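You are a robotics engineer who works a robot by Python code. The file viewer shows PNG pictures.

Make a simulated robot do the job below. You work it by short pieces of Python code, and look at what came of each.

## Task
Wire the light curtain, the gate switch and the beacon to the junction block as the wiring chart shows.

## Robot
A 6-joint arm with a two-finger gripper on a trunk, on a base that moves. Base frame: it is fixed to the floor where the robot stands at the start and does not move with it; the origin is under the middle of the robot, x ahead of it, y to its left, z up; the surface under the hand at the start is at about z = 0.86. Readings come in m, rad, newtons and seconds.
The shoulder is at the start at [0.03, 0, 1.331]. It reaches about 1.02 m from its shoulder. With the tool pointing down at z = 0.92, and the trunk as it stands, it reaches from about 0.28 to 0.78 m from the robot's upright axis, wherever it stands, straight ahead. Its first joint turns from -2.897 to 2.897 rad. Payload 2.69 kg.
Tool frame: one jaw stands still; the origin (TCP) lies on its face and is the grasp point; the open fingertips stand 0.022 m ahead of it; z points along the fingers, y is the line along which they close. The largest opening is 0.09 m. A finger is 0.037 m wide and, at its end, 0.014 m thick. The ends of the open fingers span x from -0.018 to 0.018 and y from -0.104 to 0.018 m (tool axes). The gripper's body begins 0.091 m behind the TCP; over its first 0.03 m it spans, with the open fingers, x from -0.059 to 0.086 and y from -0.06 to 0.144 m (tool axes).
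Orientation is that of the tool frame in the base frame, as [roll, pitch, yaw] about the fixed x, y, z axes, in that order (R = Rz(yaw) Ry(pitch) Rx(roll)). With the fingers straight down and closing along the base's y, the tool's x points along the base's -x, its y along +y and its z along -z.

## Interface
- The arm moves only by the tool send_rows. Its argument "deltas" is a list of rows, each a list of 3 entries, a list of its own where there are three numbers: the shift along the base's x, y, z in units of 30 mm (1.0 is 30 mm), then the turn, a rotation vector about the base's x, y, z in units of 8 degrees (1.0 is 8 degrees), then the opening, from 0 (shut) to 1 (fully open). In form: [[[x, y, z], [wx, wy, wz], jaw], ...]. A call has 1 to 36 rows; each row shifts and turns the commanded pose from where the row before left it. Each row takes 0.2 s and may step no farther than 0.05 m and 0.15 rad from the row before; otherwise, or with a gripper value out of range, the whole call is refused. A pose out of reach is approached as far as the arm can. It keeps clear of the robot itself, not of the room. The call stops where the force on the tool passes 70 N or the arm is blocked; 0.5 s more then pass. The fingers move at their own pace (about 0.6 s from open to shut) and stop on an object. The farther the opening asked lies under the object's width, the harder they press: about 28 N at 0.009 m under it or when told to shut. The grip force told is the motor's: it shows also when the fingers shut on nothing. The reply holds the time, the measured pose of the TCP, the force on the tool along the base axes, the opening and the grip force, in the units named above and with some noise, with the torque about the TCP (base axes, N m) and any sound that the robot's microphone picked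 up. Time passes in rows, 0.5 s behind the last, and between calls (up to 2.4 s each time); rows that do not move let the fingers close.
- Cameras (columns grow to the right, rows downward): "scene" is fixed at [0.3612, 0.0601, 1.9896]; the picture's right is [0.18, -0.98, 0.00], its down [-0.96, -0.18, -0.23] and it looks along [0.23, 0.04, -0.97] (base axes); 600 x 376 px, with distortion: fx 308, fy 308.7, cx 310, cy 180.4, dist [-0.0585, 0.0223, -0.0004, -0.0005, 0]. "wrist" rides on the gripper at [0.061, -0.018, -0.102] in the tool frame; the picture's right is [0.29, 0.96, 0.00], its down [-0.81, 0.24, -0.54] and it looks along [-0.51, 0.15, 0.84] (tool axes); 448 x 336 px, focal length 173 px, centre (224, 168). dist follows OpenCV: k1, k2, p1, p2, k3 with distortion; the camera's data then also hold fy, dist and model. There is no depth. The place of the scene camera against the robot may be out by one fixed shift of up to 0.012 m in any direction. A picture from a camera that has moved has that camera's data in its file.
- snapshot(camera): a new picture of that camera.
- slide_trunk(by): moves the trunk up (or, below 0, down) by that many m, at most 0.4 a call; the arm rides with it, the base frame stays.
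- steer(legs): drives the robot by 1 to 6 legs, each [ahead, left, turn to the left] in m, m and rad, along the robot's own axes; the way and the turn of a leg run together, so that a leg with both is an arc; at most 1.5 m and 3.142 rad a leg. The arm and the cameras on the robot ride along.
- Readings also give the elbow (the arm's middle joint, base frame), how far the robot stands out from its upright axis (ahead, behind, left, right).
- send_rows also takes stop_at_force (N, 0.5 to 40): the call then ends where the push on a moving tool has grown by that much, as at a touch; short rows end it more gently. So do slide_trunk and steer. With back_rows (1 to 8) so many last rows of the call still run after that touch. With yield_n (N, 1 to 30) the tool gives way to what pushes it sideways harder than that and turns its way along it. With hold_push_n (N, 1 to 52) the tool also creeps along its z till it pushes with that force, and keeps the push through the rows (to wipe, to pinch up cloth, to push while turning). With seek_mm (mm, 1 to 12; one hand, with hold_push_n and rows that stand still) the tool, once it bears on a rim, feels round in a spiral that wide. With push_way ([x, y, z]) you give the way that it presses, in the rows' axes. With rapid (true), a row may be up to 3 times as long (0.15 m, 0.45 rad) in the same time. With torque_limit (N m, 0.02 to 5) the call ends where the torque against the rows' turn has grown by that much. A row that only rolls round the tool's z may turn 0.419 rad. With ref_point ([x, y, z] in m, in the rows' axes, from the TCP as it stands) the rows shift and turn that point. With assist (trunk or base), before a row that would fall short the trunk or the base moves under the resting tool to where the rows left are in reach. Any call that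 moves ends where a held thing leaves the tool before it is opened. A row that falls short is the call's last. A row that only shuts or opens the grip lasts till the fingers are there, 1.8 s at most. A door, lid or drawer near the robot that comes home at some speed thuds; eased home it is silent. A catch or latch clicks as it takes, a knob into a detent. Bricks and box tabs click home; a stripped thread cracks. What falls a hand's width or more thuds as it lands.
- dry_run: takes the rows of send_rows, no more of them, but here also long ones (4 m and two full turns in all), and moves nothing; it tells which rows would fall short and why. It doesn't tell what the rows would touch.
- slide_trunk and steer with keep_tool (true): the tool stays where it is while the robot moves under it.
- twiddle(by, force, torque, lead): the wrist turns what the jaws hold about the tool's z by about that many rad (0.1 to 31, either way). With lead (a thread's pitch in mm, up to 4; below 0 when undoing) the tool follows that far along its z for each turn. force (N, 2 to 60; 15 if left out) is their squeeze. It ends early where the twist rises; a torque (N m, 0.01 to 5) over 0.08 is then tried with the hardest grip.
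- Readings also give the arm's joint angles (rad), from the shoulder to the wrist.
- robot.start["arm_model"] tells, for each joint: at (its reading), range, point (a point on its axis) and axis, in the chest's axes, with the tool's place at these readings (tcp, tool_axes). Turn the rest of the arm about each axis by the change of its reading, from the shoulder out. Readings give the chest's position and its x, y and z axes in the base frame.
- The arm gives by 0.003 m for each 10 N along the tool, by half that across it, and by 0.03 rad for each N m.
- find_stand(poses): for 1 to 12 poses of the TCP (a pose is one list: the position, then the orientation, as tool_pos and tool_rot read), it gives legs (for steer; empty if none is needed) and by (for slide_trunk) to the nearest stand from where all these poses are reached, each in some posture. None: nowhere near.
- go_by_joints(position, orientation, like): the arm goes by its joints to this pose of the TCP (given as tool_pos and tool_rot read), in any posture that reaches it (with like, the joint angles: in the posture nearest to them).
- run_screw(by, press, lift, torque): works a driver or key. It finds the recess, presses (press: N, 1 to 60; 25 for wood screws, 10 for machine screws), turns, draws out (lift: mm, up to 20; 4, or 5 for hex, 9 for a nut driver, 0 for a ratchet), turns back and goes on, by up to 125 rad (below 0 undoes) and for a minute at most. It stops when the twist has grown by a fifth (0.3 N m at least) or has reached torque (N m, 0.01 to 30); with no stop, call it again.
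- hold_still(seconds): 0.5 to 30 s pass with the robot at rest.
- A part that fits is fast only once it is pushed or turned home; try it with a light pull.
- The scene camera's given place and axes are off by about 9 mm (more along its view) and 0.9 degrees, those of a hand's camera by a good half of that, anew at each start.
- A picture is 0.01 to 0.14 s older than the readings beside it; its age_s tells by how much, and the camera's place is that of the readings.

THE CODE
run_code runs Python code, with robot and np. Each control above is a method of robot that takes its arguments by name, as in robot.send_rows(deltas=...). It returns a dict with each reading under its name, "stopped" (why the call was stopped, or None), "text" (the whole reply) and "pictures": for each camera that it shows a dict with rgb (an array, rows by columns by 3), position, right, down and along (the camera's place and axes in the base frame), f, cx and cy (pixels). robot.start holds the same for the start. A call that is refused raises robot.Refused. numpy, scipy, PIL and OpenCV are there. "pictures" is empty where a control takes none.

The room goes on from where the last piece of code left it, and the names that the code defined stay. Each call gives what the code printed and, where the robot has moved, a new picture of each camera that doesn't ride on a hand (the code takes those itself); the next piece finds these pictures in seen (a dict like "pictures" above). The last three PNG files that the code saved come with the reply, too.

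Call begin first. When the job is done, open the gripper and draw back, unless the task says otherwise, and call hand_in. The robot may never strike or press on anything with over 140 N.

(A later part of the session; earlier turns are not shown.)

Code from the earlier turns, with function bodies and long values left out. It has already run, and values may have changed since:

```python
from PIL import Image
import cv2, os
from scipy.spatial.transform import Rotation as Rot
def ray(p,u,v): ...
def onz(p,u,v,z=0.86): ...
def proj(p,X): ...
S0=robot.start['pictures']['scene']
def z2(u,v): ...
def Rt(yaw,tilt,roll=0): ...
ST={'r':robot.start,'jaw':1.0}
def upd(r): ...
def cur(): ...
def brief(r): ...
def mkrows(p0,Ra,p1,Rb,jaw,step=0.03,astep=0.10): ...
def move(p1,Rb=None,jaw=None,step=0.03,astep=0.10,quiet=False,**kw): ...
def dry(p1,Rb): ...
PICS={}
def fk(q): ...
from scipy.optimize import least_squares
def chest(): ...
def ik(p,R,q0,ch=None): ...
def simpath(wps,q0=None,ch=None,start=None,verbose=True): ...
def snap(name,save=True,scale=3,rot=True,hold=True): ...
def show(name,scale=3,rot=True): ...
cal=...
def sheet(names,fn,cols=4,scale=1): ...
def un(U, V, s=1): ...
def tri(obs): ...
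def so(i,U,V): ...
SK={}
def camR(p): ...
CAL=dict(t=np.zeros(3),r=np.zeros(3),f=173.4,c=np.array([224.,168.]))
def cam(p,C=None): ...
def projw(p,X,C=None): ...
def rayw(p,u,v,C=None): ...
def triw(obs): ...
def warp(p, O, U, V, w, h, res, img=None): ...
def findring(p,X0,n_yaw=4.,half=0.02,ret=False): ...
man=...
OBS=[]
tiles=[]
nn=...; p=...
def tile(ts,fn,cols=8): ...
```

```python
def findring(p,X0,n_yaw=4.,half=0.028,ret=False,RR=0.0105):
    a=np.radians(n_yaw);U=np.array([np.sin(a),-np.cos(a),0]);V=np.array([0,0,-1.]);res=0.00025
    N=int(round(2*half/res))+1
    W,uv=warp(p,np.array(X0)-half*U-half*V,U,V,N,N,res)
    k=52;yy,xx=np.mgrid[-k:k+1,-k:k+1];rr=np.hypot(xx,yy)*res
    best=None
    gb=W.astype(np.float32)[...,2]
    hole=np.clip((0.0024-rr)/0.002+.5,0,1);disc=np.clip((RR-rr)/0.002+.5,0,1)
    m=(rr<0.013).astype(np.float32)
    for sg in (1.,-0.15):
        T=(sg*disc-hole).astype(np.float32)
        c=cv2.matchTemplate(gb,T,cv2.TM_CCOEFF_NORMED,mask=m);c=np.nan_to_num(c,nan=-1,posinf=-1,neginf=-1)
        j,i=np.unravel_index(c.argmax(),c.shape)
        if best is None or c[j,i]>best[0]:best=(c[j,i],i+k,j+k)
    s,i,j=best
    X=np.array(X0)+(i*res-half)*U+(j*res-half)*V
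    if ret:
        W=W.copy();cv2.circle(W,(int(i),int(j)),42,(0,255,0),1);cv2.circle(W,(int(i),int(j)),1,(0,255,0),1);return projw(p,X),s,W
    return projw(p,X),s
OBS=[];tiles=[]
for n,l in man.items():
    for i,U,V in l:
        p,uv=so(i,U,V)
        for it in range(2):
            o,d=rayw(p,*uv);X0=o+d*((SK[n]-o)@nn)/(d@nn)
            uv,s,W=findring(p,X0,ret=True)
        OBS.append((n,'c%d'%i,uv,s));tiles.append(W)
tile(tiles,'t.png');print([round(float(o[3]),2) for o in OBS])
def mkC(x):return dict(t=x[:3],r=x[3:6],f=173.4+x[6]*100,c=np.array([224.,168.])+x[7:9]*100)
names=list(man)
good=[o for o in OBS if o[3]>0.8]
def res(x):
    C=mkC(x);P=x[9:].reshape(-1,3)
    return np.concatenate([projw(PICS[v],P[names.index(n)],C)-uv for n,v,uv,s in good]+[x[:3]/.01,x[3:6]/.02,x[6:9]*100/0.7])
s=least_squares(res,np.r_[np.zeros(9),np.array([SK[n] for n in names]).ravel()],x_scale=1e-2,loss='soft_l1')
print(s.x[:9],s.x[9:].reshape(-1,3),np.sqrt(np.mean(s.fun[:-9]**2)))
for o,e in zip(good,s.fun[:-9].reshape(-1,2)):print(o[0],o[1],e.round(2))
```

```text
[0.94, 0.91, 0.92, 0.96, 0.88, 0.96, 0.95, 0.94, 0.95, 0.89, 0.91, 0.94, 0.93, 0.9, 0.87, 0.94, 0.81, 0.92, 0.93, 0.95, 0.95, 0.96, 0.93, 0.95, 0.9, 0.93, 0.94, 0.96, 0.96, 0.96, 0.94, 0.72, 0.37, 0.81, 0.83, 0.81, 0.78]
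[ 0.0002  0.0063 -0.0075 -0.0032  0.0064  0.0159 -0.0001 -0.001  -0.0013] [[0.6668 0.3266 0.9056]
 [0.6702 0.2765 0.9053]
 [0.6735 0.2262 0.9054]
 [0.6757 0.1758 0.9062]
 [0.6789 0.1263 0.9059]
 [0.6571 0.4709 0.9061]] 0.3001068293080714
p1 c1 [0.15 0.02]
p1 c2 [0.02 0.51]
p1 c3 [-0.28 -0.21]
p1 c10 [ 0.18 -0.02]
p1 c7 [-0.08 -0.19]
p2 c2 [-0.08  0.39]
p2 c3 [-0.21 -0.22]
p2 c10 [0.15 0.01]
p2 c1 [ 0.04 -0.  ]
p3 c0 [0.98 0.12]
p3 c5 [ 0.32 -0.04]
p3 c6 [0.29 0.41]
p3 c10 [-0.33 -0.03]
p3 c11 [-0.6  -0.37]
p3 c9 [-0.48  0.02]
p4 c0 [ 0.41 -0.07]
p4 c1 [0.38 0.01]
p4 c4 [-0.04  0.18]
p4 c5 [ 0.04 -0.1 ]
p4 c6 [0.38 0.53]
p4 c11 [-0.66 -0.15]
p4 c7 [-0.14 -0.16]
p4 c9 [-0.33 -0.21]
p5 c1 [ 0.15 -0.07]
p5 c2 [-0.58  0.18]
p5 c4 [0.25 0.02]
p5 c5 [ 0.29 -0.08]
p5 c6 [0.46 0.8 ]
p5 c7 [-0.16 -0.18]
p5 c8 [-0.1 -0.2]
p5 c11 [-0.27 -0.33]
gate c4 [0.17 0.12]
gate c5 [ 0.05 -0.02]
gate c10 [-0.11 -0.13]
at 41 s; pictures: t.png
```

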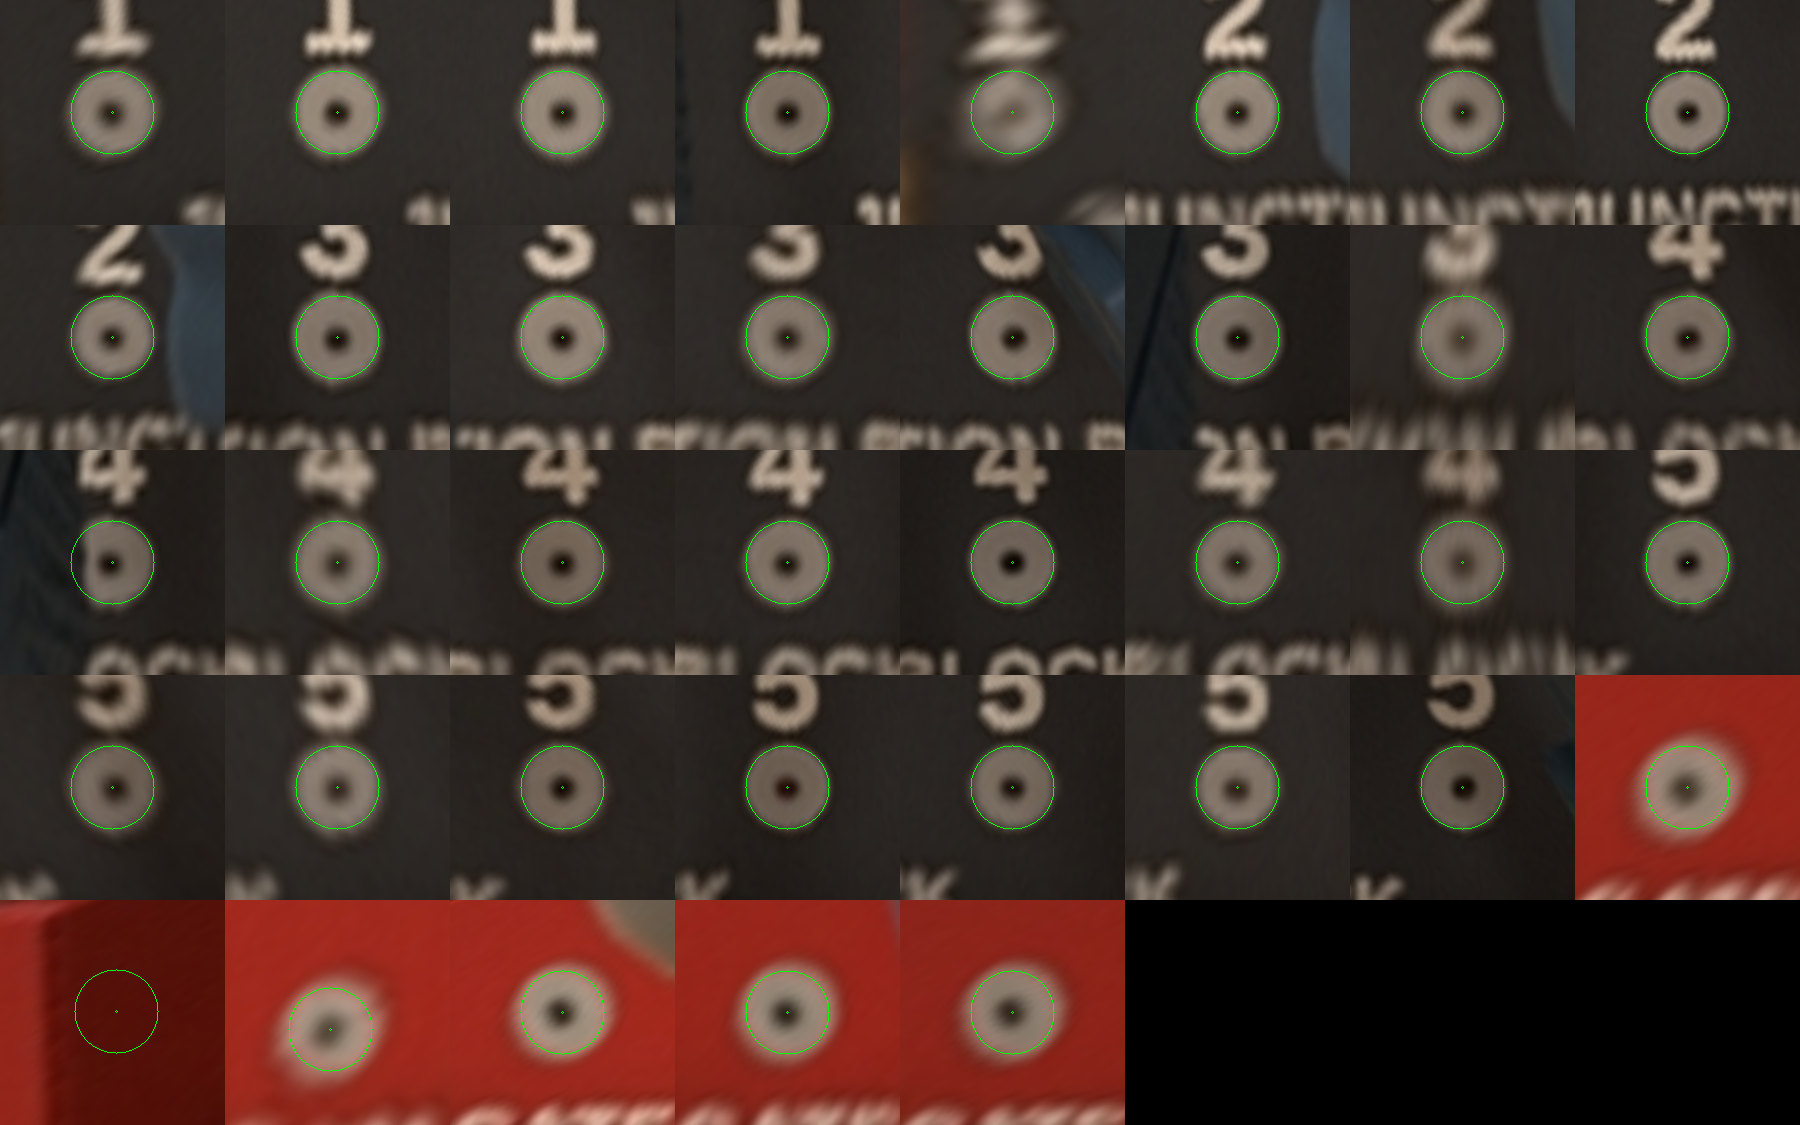

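```python
CAL=mkC(s.x);x0=s.x.copy()
for n,P in zip(names,s.x[9:].reshape(-1,3)):SK[n]=P
# static mask of the gripper from the views
st=np.stack([PICS['c%d'%i]['rgb'].astype(float) for i in range(12)])
def woodmask(rgb):
    h=cv2.cvtColor(cv2.GaussianBlur(rgb,(3,3),0),cv2.COLOR_RGB2HSV)
    m=((h[...,0]>=8)&(h[...,0]<=22)&(h[...,1]>70)&(h[...,1]<185)&(h[...,2]>60)).astype(np.uint8)
    return cv2.erode(cv2.morphologyEx(m,cv2.MORPH_CLOSE,np.ones((3,3),np.uint8)),np.ones((5,5),np.uint8))
O=np.array([0.80,0.55,0.86]);U=np.array([0,-1.,0]);V=np.array([-1.,0,0]);rs=0.001
views=['c%d'%i for i in range(12)]
def ortho(v,z=0.86):
    O[2]=z
    W,uv=warp(PICS[v],O,U,V,650,420,rs);M,_=warp(PICS[v],O,U,V,650,420,rs,img=woodmask(PICS[v]['rgb'])*255)
    return W,M>200
tile([ortho(v)[0] for v in views],'t.png',3)
```

```text
at 41 s; pictures: t.png
```

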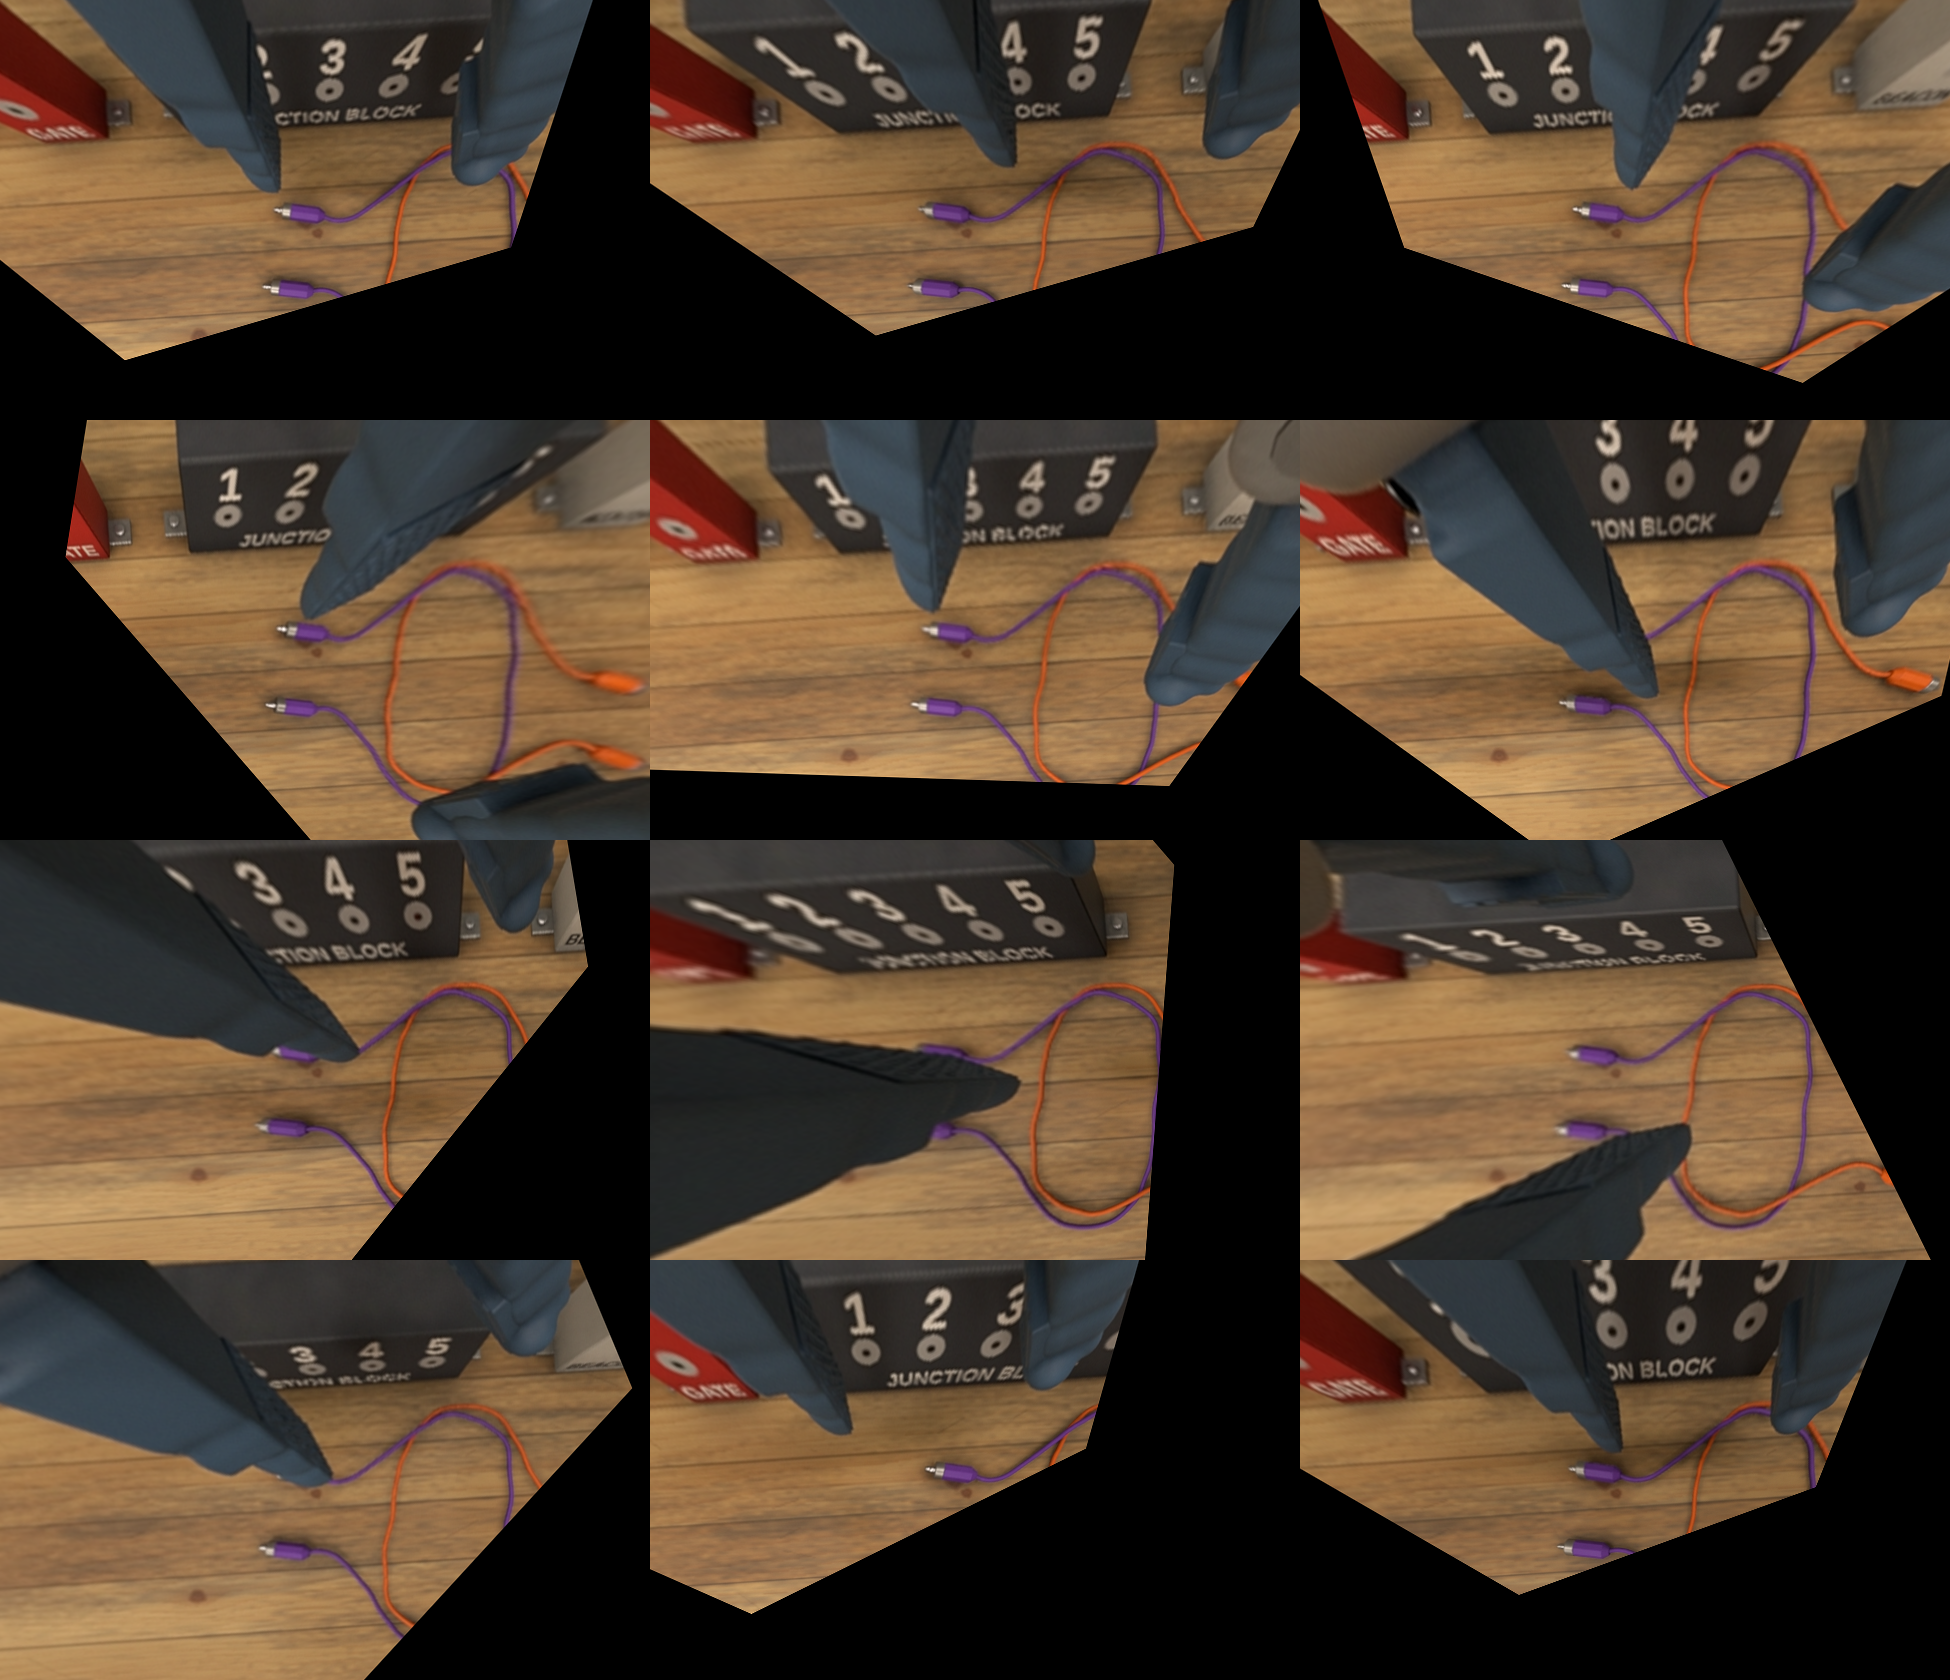

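```python
OR={}
for v in views:
    W,M=ortho(v);g=cv2.cvtColor(W,cv2.COLOR_RGB2GRAY).astype(np.float32)
    Mf=M.astype(np.float32)
    bl=cv2.GaussianBlur(g*Mf,(0,0),6)/np.maximum(cv2.GaussianBlur(Mf,(0,0),6),1e-3)
    OR[v]=(cv2.GaussianBlur((g-bl)*Mf,(0,0),1.0),M)
MT=[];h=18;sr=5
for a in range(12):
  for b in range(a+1,12):
    ga,Ma=OR[views[a]];gb,Mb=OR[views[b]]
    for j in range(30,390,18):
      for i in range(30,620,18):
        if not(Ma[j-h:j+h+1,i-h:i+h+1].all() and Mb[j-h-2:j+h+3,i-h-2:i+h+3].all()):continue
        T=ga[j-h:j+h+1,i-h:i+h+1]
        c=cv2.matchTemplate(gb[j-h-sr:j+h+sr+1,i-h-sr:i+h+sr+1],T,cv2.TM_CCOEFF_NORMED)
        y,x=np.unravel_index(c.argmax(),c.shape)
        if c[y,x]<0.85 or min(x,y)==0 or max(x,y)==2*sr:continue
        gr=np.array([c[y,x+1]-c[y,x-1],c[y+1,x]-c[y-1,x]])/2
        H=np.array([[c[y,x+1]+c[y,x-1]-2*c[y,x],(c[y+1,x+1]+c[y-1,x-1]-c[y+1,x-1]-c[y-1,x+1])/4],[0,c[y+1,x]+c[y-1,x]-2*c[y,x]]]);H[1,0]=H[0,1]
        w,E=np.linalg.eigh(-H)
        if w[0]<0.004:continue
        d=np.array([x-sr,y-sr])-np.linalg.solve(H,gr)
        Xa=O+i*rs*U+j*rs*V;Xb=Xa+d[0]*rs*U+d[1]*rs*V
        Wt=np.diag(np.sqrt(w/0.15))@E.T@np.array([U,V])
        MT.append((a,b,projw(PICS[views[a]],Xa),projw(PICS[views[b]],Xb),Wt))
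print(len(MT))
mA=np.array([m[0] for m in MT]);mB=np.array([m[1] for m in MT]);uA=np.array([m[2] for m in MT]);uB=np.array([m[3] for m in MT]);WT=np.array([m[4] for m in MT])
good=[o for o in OBS if o[3]>0.82]+[o for o in OBS if o[0]=='gate' and .7<o[3]<=.82 and o[1]!='c4']
Tm=np.mean([PICS[v]['R'].T@(PICS[v]['position']-PICS[v]['tcp']) for v in views],0)
Rm=Rot.from_matrix([PICS[v]['R'].T@camR(PICS[v]) for v in views]).mean().as_matrix()
print(Tm)
def solve(src,free=0):
    if src=='cam': B=[(PICS[v]['position'],camR(PICS[v])) for v in views]
    else: B=[(PICS[v]['tcp']+PICS[v]['R']@Tm,PICS[v]['R']@Rm) for v in views]
    def res(x):
        C=mkC(x);z=x[9];P=x[10:28].reshape(-1,3);dv=x[28:].reshape(-1,6)
        dR=Rot.from_rotvec(C['r']).as_matrix()
        o=np.array([b[0]+b[1]@C['t'] for b in B]);Rs=np.array([b[1]@dR for b in B])
        if free: o=o+dv[:,:3];Rs=Rot.from_rotvec(dv[:,3:]).as_matrix()@Rs
        def hit(ix,uv):
            d=np.einsum('nij,nj->ni',Rs[ix],np.c_[(uv-C['c'])/C['f'],np.ones(len(uv))]);return o[ix]+d*((z-o[ix,2])/d[:,2])[:,None]
        e=np.einsum('nij,nj->ni',WT,hit(mA,uA)-hit(mB,uB))*1000/0.6
        r2=[]
        for n,v,uv,s_ in good:
            k=views.index(v);c=(P[names.index(n)]-o[k])@Rs[k];r2.append((C['c']+C['f']*c[:2]/c[2]-uv)/0.12)
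        out=[e.ravel(),np.ravel(r2),x[:3]/.01,x[3:6]/.02,x[6:9]*100/np.array([.1,.7,.7])]
        if free: out+=[dv[:,:3].ravel()/.0005,dv[:,3:].ravel()/.002]
        return np.concatenate(out)
    s=least_squares(res,np.r_[x0[:9],0.86,x0[9:],np.zeros(72 if free else 0)],x_scale=1e-2,loss='soft_l1')
    n=2*len(MT);print(src,free,'cost',s.cost,s.x[:10],'rms table',np.sqrt(np.mean(s.fun[:n]**2))*.6,'ring',np.sqrt(np.mean(s.fun[n:n+2*len(good)]**2))*.12)
    if free: print(s.x[10:28].reshape(-1,3),s.x[28:].reshape(-1,6)*1000)
    return s
s1=solve('cam');s2=solve('tool');s3=solve('cam',1);s4=solve('tool',1)
```

```text
3592
[ 0.0608 -0.019  -0.1017]
cam 0 cost 1664.9269342744128 [-0.0005  0.0074 -0.009  -0.0063  0.0048  0.0167  0.0038 -0.0078  0.0075
  0.8619] rms table 0.45561448694841067 ring 0.33016445973438846
tool 0 cost 3680.9111326762454 [ 0.001   0.009  -0.0075  0.0003  0.0046  0.0197  0.0074  0.0011  0.0001
  0.8651] rms table 0.7640333341178266 ring 0.5246009927788122
cam 1 cost 60.3529444330762 [ 0.0004  0.0073 -0.0072  0.001   0.0032  0.0171  0.     -0.005  -0.0042
  0.8612] rms table 0.06884413628645919 ring 0.05810986929317229
[[0.6668 0.3259 0.9061]
 [0.6698 0.2761 0.9061]
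 [0.673  0.2263 0.9062]
 [0.676  0.1763 0.9062]
 [0.6792 0.1265 0.906 ]
 [0.6579 0.4706 0.906 ]] [[ 0.0613  0.4961 -0.2542  0.8018  0.5387  0.3763]
 [-0.185   0.1639  0.0677  0.0161  0.2774  0.2904]
 [-0.0559 -0.0855  0.4296  0.0403 -0.2441 -1.1436]
 [-0.3624 -0.1097 -0.4835 -0.428  -0.2333 -0.2863]
 [ 0.4634  0.1803  0.1973  0.679  -0.0365  0.1833]
 [-0.1867  0.2791  0.4426  1.4146  0.566  -0.5846]
 [-0.3782  0.638   0.968  -1.4746 -0.5284  1.8519]
 [ 0.2147 -0.0323 -0.0147 -0.0431  0.2402 -0.9148]
 [ 0.0273 -0.2504  0.0345  0.6206 -1.3166  0.5966]
 [ 0.0817 -0.1169 -0.2518 -0.8    -0.671   0.4422]
 [ 0.0088 -0.5621 -0.2199 -0.188  -0.693  -0.0614]
 [ 0.3461 -0.5841 -0.5549  1.1127  0.0982 -0.5534]]
tool 1 cost 72.34400261591189 [ 0.0005  0.0067 -0.0061  0.0006  0.0042  0.016   0.0001 -0.0053 -0.0041
  0.8601] rms table 0.06892323431006958 ring 0.05846539120559148
[[0.6669 0.3265 0.905 ]
 [0.6699 0.2767 0.905 ]
 [0.6732 0.2269 0.9051]
 [0.6763 0.1769 0.9051]
 [0.6796 0.1271 0.9049]
 [0.6578 0.4713 0.9049]] [[ 0.8466  0.7342  0.8743 -1.5582 -0.7571  0.7819]
 [-0.3328 -0.2601  0.5232  0.4889 -0.6562 -0.2905]
 [-0.0005  0.1065  1.3861 -0.3085 -0.5887 -0.5535]
 [ 0.2243 -1.3378 -0.6835 -0.3324 -0.1194 -1.1314]
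 [-0.36    0.347  -0.3795 -0.2872  0.3704 -0.8209]
 [-1.217  -0.089   0.6862  0.1183  1.1165  0.0708]
 [ 0.5735  0.0002 -0.7712  1.0697  0.5347 -0.6763]
 [-0.7455  0.2086 -0.3394  0.245   1.3127  1.7646]
 [ 0.1521 -0.0439 -0.4787 -2.4261 -0.3366  0.7701]
 [ 1.2006  0.177   0.7876  0.7706 -2.1219  2.3683]
 [-0.3302 -0.136   0.032  -0.8859  0.5111 -0.3057]
 [ 0.1061 -0.2186 -0.5568  0.0482  0.7826 -0.6549]]
at 41 s; pictures: none, as the robot has not moved
```

```python
CAL=mkC(s3.x);CAL['c']=np.array([223.5,167.5]);CAL['f']=173.4
for n,P in zip(names,s3.x[10:28].reshape(-1,3)):SK[n]=P-[0,0,0.0003]
ZT=0.8607
CT=Tm+Rm@CAL['t'];CR=Rm@Rot.from_rotvec(CAL['r']).as_matrix();print(CT,CR.T)
print(onz(S0,290,45,1.1))
wp=[([0.58,0.22,1.10],Rt(0,0)),([0.60,0.25,1.25],Rt(-10,30,25)),([0.62,0.25,1.3],Rt(-15,50,25)),([0.55,0.30,1.42],Rt(0,0,90))]
simpath(wp)
```

```text
[ 0.0587 -0.0179 -0.1117] [[ 0.276   0.9611 -0.0119]
 [-0.814   0.2272 -0.5346]
 [-0.5111  0.1573  0.845 ]]
[1.0178 0.251  1.1   ]
[0.58 0.22 1.1 ] q [-0.37  0.77  0.    1.65  0.    0.72  0.37] maxstep 0.08 min|q6| 0.33 err 0.0000 
[0.6  0.25 1.25] q [-0.39  0.39  0.    2.02  0.6   0.08  0.11] maxstep 0.24 min|q6| 0.08 err 0.0000 
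[0.62 0.25 1.3 ] q [-0.53  0.36  0.    2.06  1.12 -0.4  -0.27] maxstep 0.90 min|q6| 0.05 err 0.0000 
[0.55 0.3  1.42] q [-0.11  0.51  0.    1.87 -1.49 -1.5   2.33] maxstep 0.64 min|q6| 0.18 err 0.0000
at 41 s; pictures: none, as the robot has not moved
```

```python
wp=[([0.58,0.22,1.12],Rt(0,0)),([0.62,0.22,1.17],Rt(-45,20)),([0.64,0.22,1.2],Rt(-45,50)),([0.55,0.0,1.42],Rt(0,0,-90))]
simpath(wp)
```

```text
[0.58 0.22 1.12] q [-0.37  0.74  0.    1.64  0.    0.76  0.37] maxstep 0.08 min|q6| 0.33 err 0.0000 
[0.62 0.22 1.17] q [-0.48  0.7   0.    1.6  -0.48  0.79  1.59] maxstep 0.14 min|q6| 0.70 err 0.0000 
[0.64 0.22 1.2 ] q [-0.62  0.75  0.    1.64 -1.14  0.98  2.2 ] maxstep 0.13 min|q6| 0.79 err 0.0000 
[0.55 0.   1.42] q [-0.42  0.6   0.    1.7  -1.28  1.88  0.78] maxstep 0.13 min|q6| 1.04 err 0.0000
at 41 s; pictures: none, as the robot has not moved
```

```python
for p,R in wp[:3]: r=move(p,R)
snap('chart',scale=2)
r=move(*wp[3])
```

```text
pos [0.5824, 0.2197, 1.1186] rot [3.141, 0.001, -3.141] F [1.3, -0.4, -0.8] T [0.02, -0.01, -0.02] w 0.0899 gf 0.1 q [-0.377, 0.74, 0.0, 1.637, 0.002, 0.761, 0.377] stop None
    ["joints allow a turn about the tool's z of: [2.618, -3.316]"]
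pos [0.6194, 0.2183, 1.1719] rot [3.139, 0.355, 2.355] F [-0.4, -0.3, 0.1] T [0.02, -0.04, 0.03] w 0.0899 gf 0.1 q [-0.482, 0.691, 0.0, 1.609, -0.487, 0.787, 1.604] stop None
    ["joints allow a turn about the tool's z of: [1.396, -4.538]"]
pos [0.6391, 0.2193, 1.1991] rot [3.14, 0.868, 2.355] F [0.4, -0.1, 0.0] T [-0.01, 0.01, -0.01] w 0.0899 gf 0.1 q [-0.628, 0.745, 0.0, 1.642, -1.134, 0.984, 2.203] stop None
    ["joints allow a turn about the tool's z of: [0.698, -5.061]"]
pos [0.552, 0.0006, 1.4222] rot [-1.565, 0.0, -3.138] F [0.4, -0.3, -0.4] T [-0.04, -0.01, -0.03] w 0.0899 gf 0.0 q [-0.431, 0.604, 0.0, 1.695, -1.279, 1.888, 0.777] stop None
    ["joints allow a turn about the tool's z of: [2.094, -1.92]"]
at 52 s; pictures: scene, chart.png
```

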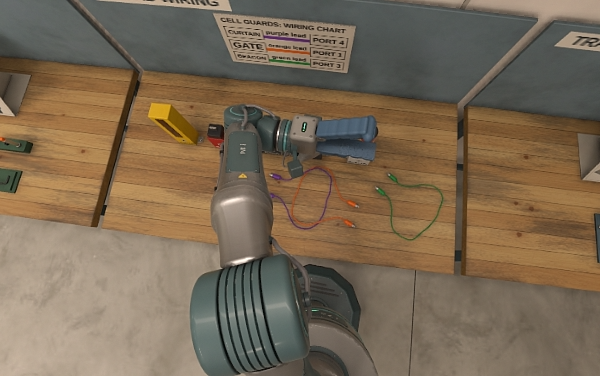

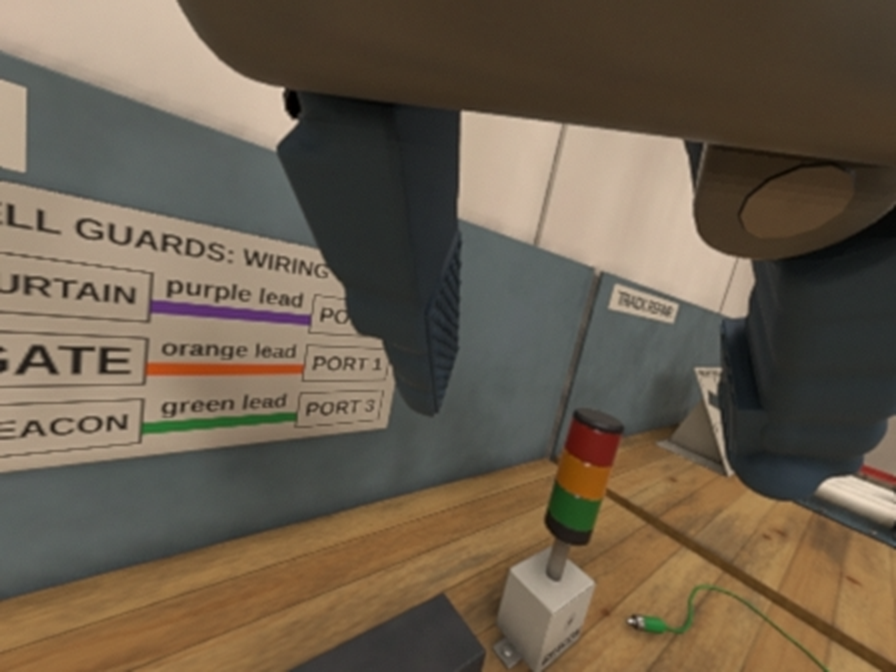

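```python
from PIL import ImageDraw
def sidepic(S,fn,y0=0.0):
    p,R=cur();res=0.0004
    i,j=np.meshgrid(np.arange(900),np.arange(600))
    X=p+(-0.30+i[...,None]*res)*R[:,2]+(-0.11+j[...,None]*res)*R[:,0]+y0*R[:,1]
    c=(X-S['position'])@np.array([S['right'],S['down'],S['along']]).T
    K=np.array([[S['f'],0,S['cx']],[0,S['fy'],S['cy']],[0,0,1]])
    uv=cv2.projectPoints(c.reshape(-1,3),np.zeros(3),np.zeros(3),K,np.array(S['dist']))[0].reshape(600,900,2).astype(np.float32)
    W=cv2.remap(S['rgb'],uv[...,0],uv[...,1],cv2.INTER_CUBIC)
    for z in np.arange(-.3,.061,.05):cv2.line(W,(int((z+.3)/res),0),(int((z+.3)/res),600),(255,255,0),1)
    for x in np.arange(-.1,.13,.05):cv2.line(W,(0,int((x+.11)/res)),(900,int((x+.11)/res)),(255,255,0),1)
    Image.fromarray(W).save(fn)
sidepic(seen['scene'],'s1.png')
def grip(j,n=1):
    ST['jaw']=j
    r=upd(robot.send_rows(deltas=[[[0,0,0],[0,0,0],j]]*n));return r
brief(grip(0.17,3))
S=robot.snapshot(camera='scene')['pictures']['scene'];sidepic(S,'s2.png',-0.02)
snap('closed',scale=3)
```

```text
pos [0.5523, 0.0007, 1.42] rot [-1.563, -0.001, -3.14] F [0.2, 0.4, -0.8] T [-0.01, 0.02, 0.0] w 0.0157 gf 0.0 q [-0.429, 0.606, 0.0, 1.695, -1.281, 1.888, 0.775] stop None
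    ['mean force: [0.08, -0.21, -0.14]', "joints allow a turn about the tool's z of: [2.094, -1.92]"]
at 54 s; pictures: scene, s1.png, s2.png, closed.png
```

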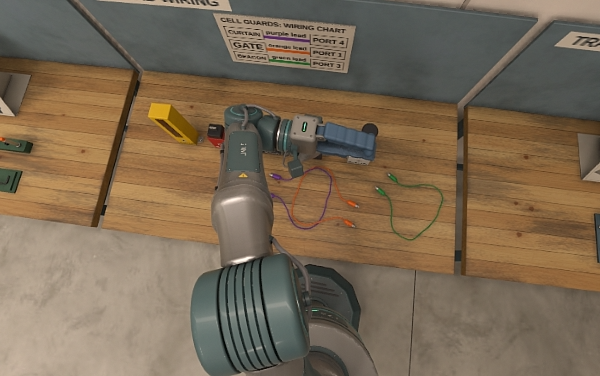

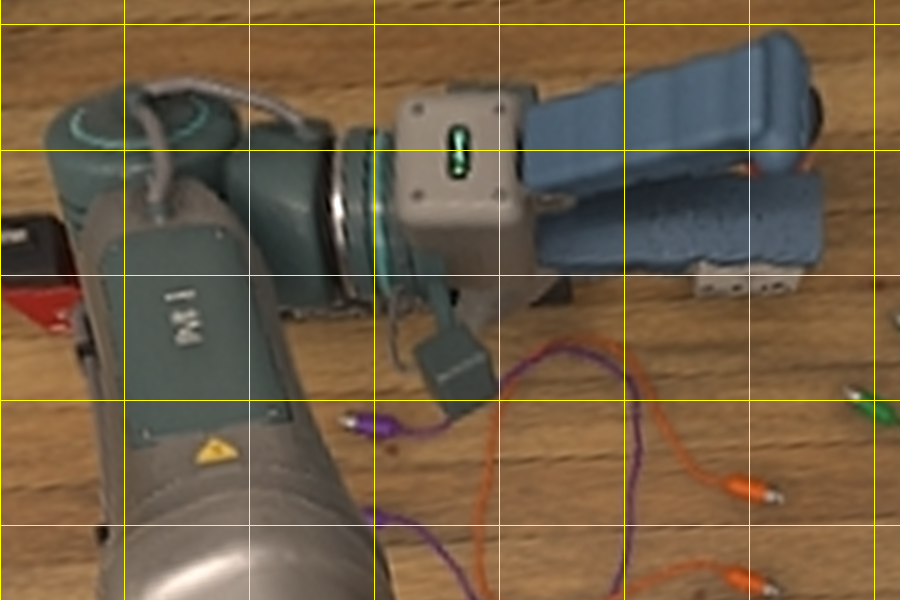

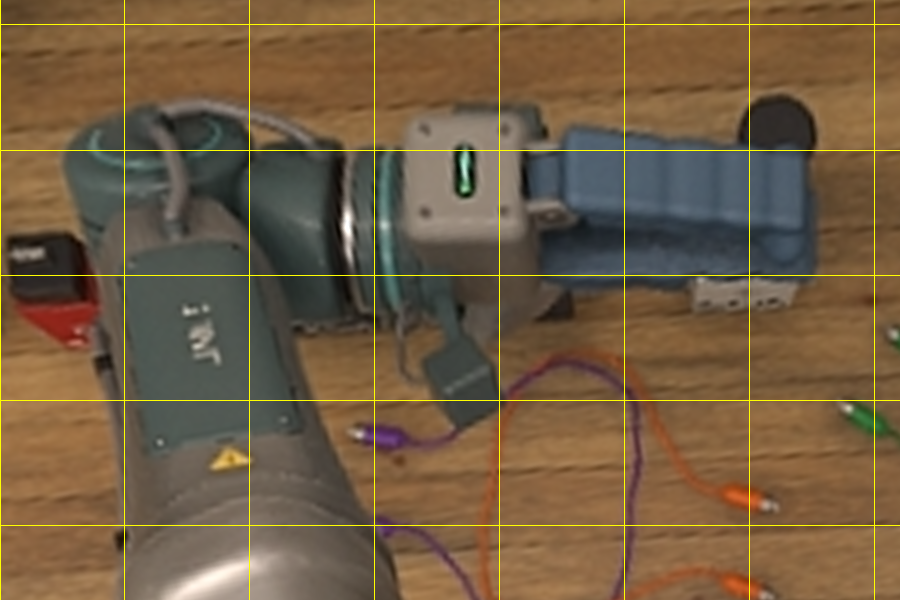

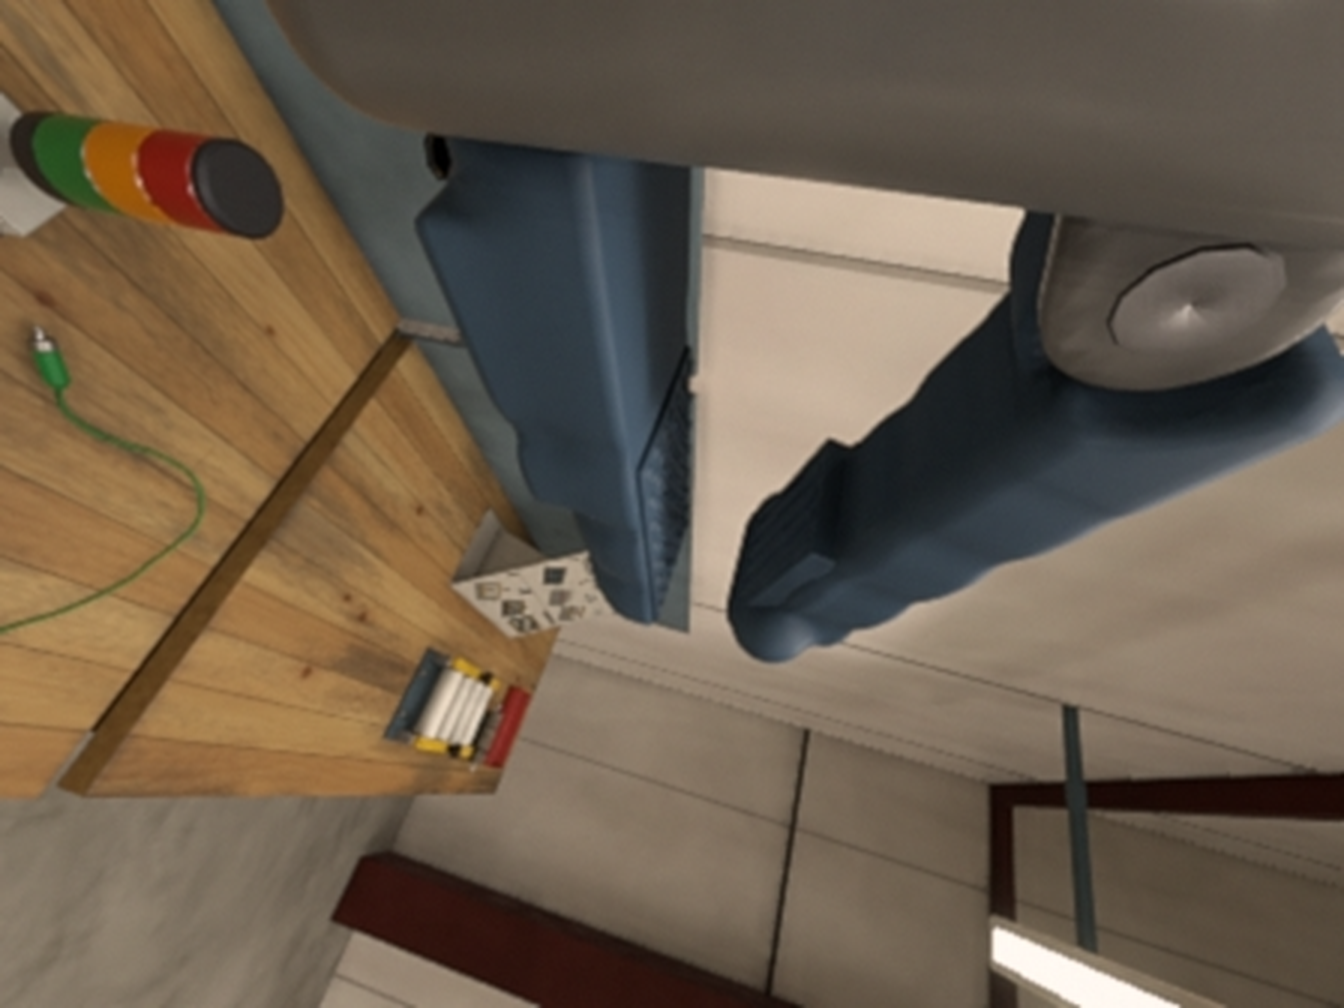

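```python
p,R=cur()
outs=[]
for a in (-90,):
    Rn=R@Rot.from_euler('z',a,degrees=True).as_matrix()
    simpath([(p,Rn),(p,R@Rot.from_euler('z',-150,degrees=True).as_matrix())])
    simpath([(p,R@Rot.from_euler('z',90,degrees=True).as_matrix()),(p,R@Rot.from_euler('z',150,degrees=True).as_matrix())])
print(R)
```

```text
[0.5523 0.0007 1.42  ] q [-0.42  0.61  0.    1.69 -1.28  1.89 -0.8 ] maxstep 0.10 min|q6| 1.89 err 0.0000 
[0.5523 0.0007 1.42  ] q [-0.42  0.61  0.    1.69 -1.28  1.89 -1.84] maxstep 0.10 min|q6| 1.89 err 0.0000 
[0.5523 0.0007 1.42  ] q [-0.42  0.61  0.    1.69 -1.28  1.89  2.34] maxstep 0.10 min|q6| 1.89 err 0.0000 
[0.5523 0.0007 1.42  ] q [-0.42  0.61  0.    1.69 -1.28  1.89  3.39] maxstep 0.10 min|q6| 1.89 err 0.0000 LIMIT
[[-1.     -0.001   0.0016]
 [-0.0016 -0.0078 -1.    ]
 [ 0.001  -1.      0.0078]]
at 54 s; pictures: none, as the robot has not moved
```

```python
pS,RS=cur()
r=move(pS,RS@Rot.from_euler('z',-100,degrees=True).as_matrix())
S=robot.snapshot(camera='scene')['pictures']['scene']
Image.fromarray(S['rgb']).crop((200,50,420,260)).resize((1100,1050),Image.LANCZOS).save('s1.png')
r=move(pS,RS@Rot.from_euler('z',70,degrees=True).as_matrix())
S=robot.snapshot(camera='scene')['pictures']['scene']
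Image.fromarray(S['rgb']).crop((200,50,420,260)).resize((1100,1050),Image.LANCZOS).save('s2.png')
```

```text
pos [0.5524, 0.0016, 1.4205] rot [1.531, -1.391, 0.033] F [0.0, 0.0, -0.8] T [0.02, -0.01, -0.03] w 0.0157 gf 0.0 q [-0.431, 0.611, 0.0, 1.684, -1.276, 1.897, -0.976] stop None
    ["joints allow a turn about the tool's z of: [3.84, -0.175]"]
pos [0.5514, 0.0018, 1.4196] rot [-1.564, 1.225, -3.135] F [-0.2, 0.1, 0.3] T [0.03, 0.05, 0.01] w 0.0157 gf 0.1 q [-0.431, 0.604, 0.0, 1.695, -1.276, 1.888, 2.004] stop None
    ["joints allow a turn about the tool's z of: [0.873, -3.142]"]
at 65 s; pictures: scene, s1.png, s2.png
```

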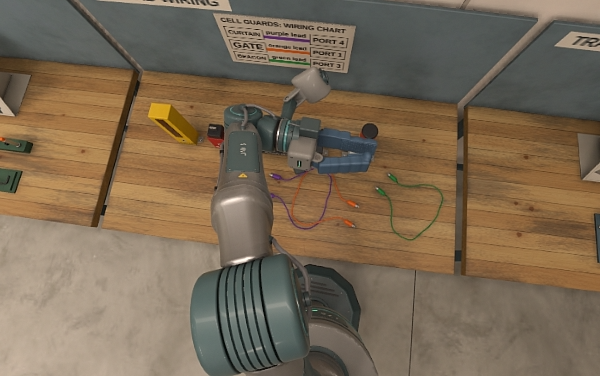

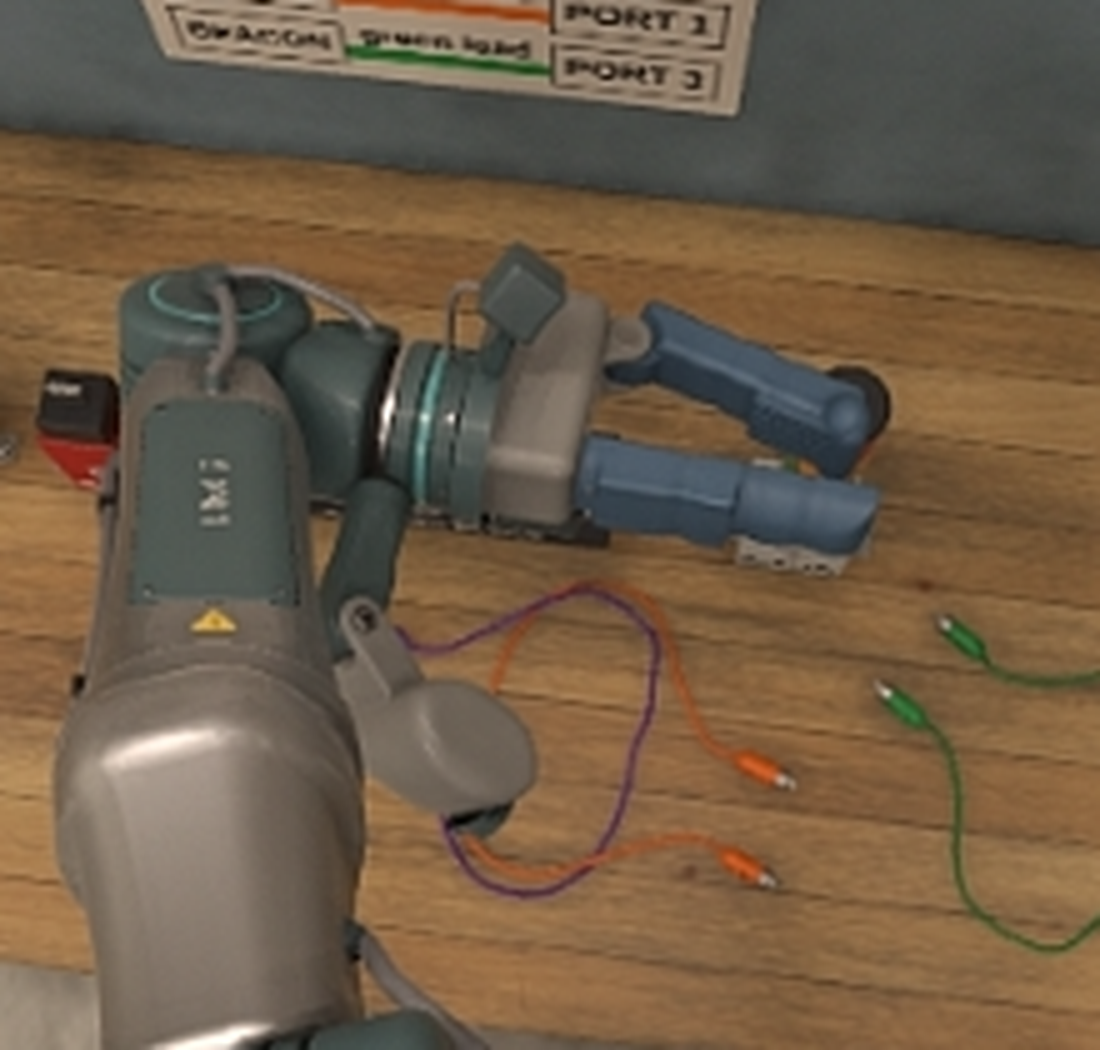

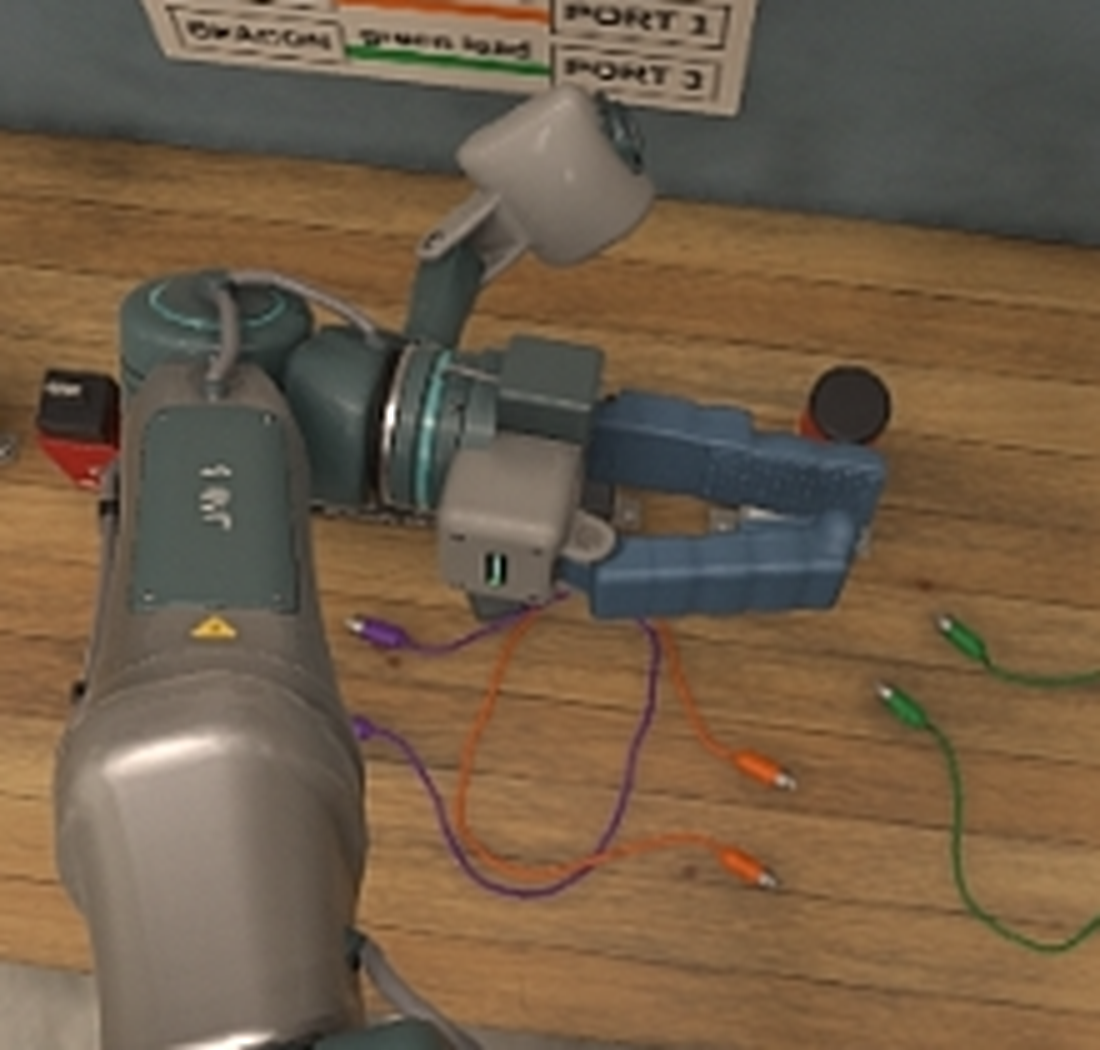

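```python
def toolwarp(p,O,U,V,w,h,res):
    i,j=np.meshgrid(np.arange(w),np.arange(h))
    X=np.array(O)+i[...,None]*res*np.array(U)+j[...,None]*res*np.array(V)
    c=(X-CT)@CR;uv=(CAL['c']+CAL['f']*c[...,:2]/c[...,2:3]).astype(np.float32)
    return cv2.remap(p['rgb'],uv[...,0],uv[...,1],cv2.INTER_CUBIC)
def grid(W,res,step=0.01,col=(255,255,0)):
    W=W.copy();n=int(round(step/res))
    W[::n,::4]=col;W[::4,::n]=col;return W
W=grid(toolwarp(PICS['closed'],[0.0175,0.03,-0.05],[0,-1,0],[0,0,1],500,450,0.0002),0.0002)
W2=grid(toolwarp(PICS['c7'],[0.0175,0.03,-0.05],[0,-1,0],[0,0,1],500,450,0.0002),0.0002)
tile([W,W2],'t.png',2)
ts=[]
for v in ['c0','c2','c11','c10','c5','c9']:
    W,_=warp(PICS[v],[0.61,0.30,ZT+0.007],[0,-1,0],[-1,0,0],450,600,0.0002);ts.append(grid(W,0.0002))
tile(ts,'t2.png',3)
```

```text
at 65 s; pictures: t.png, t2.png
```

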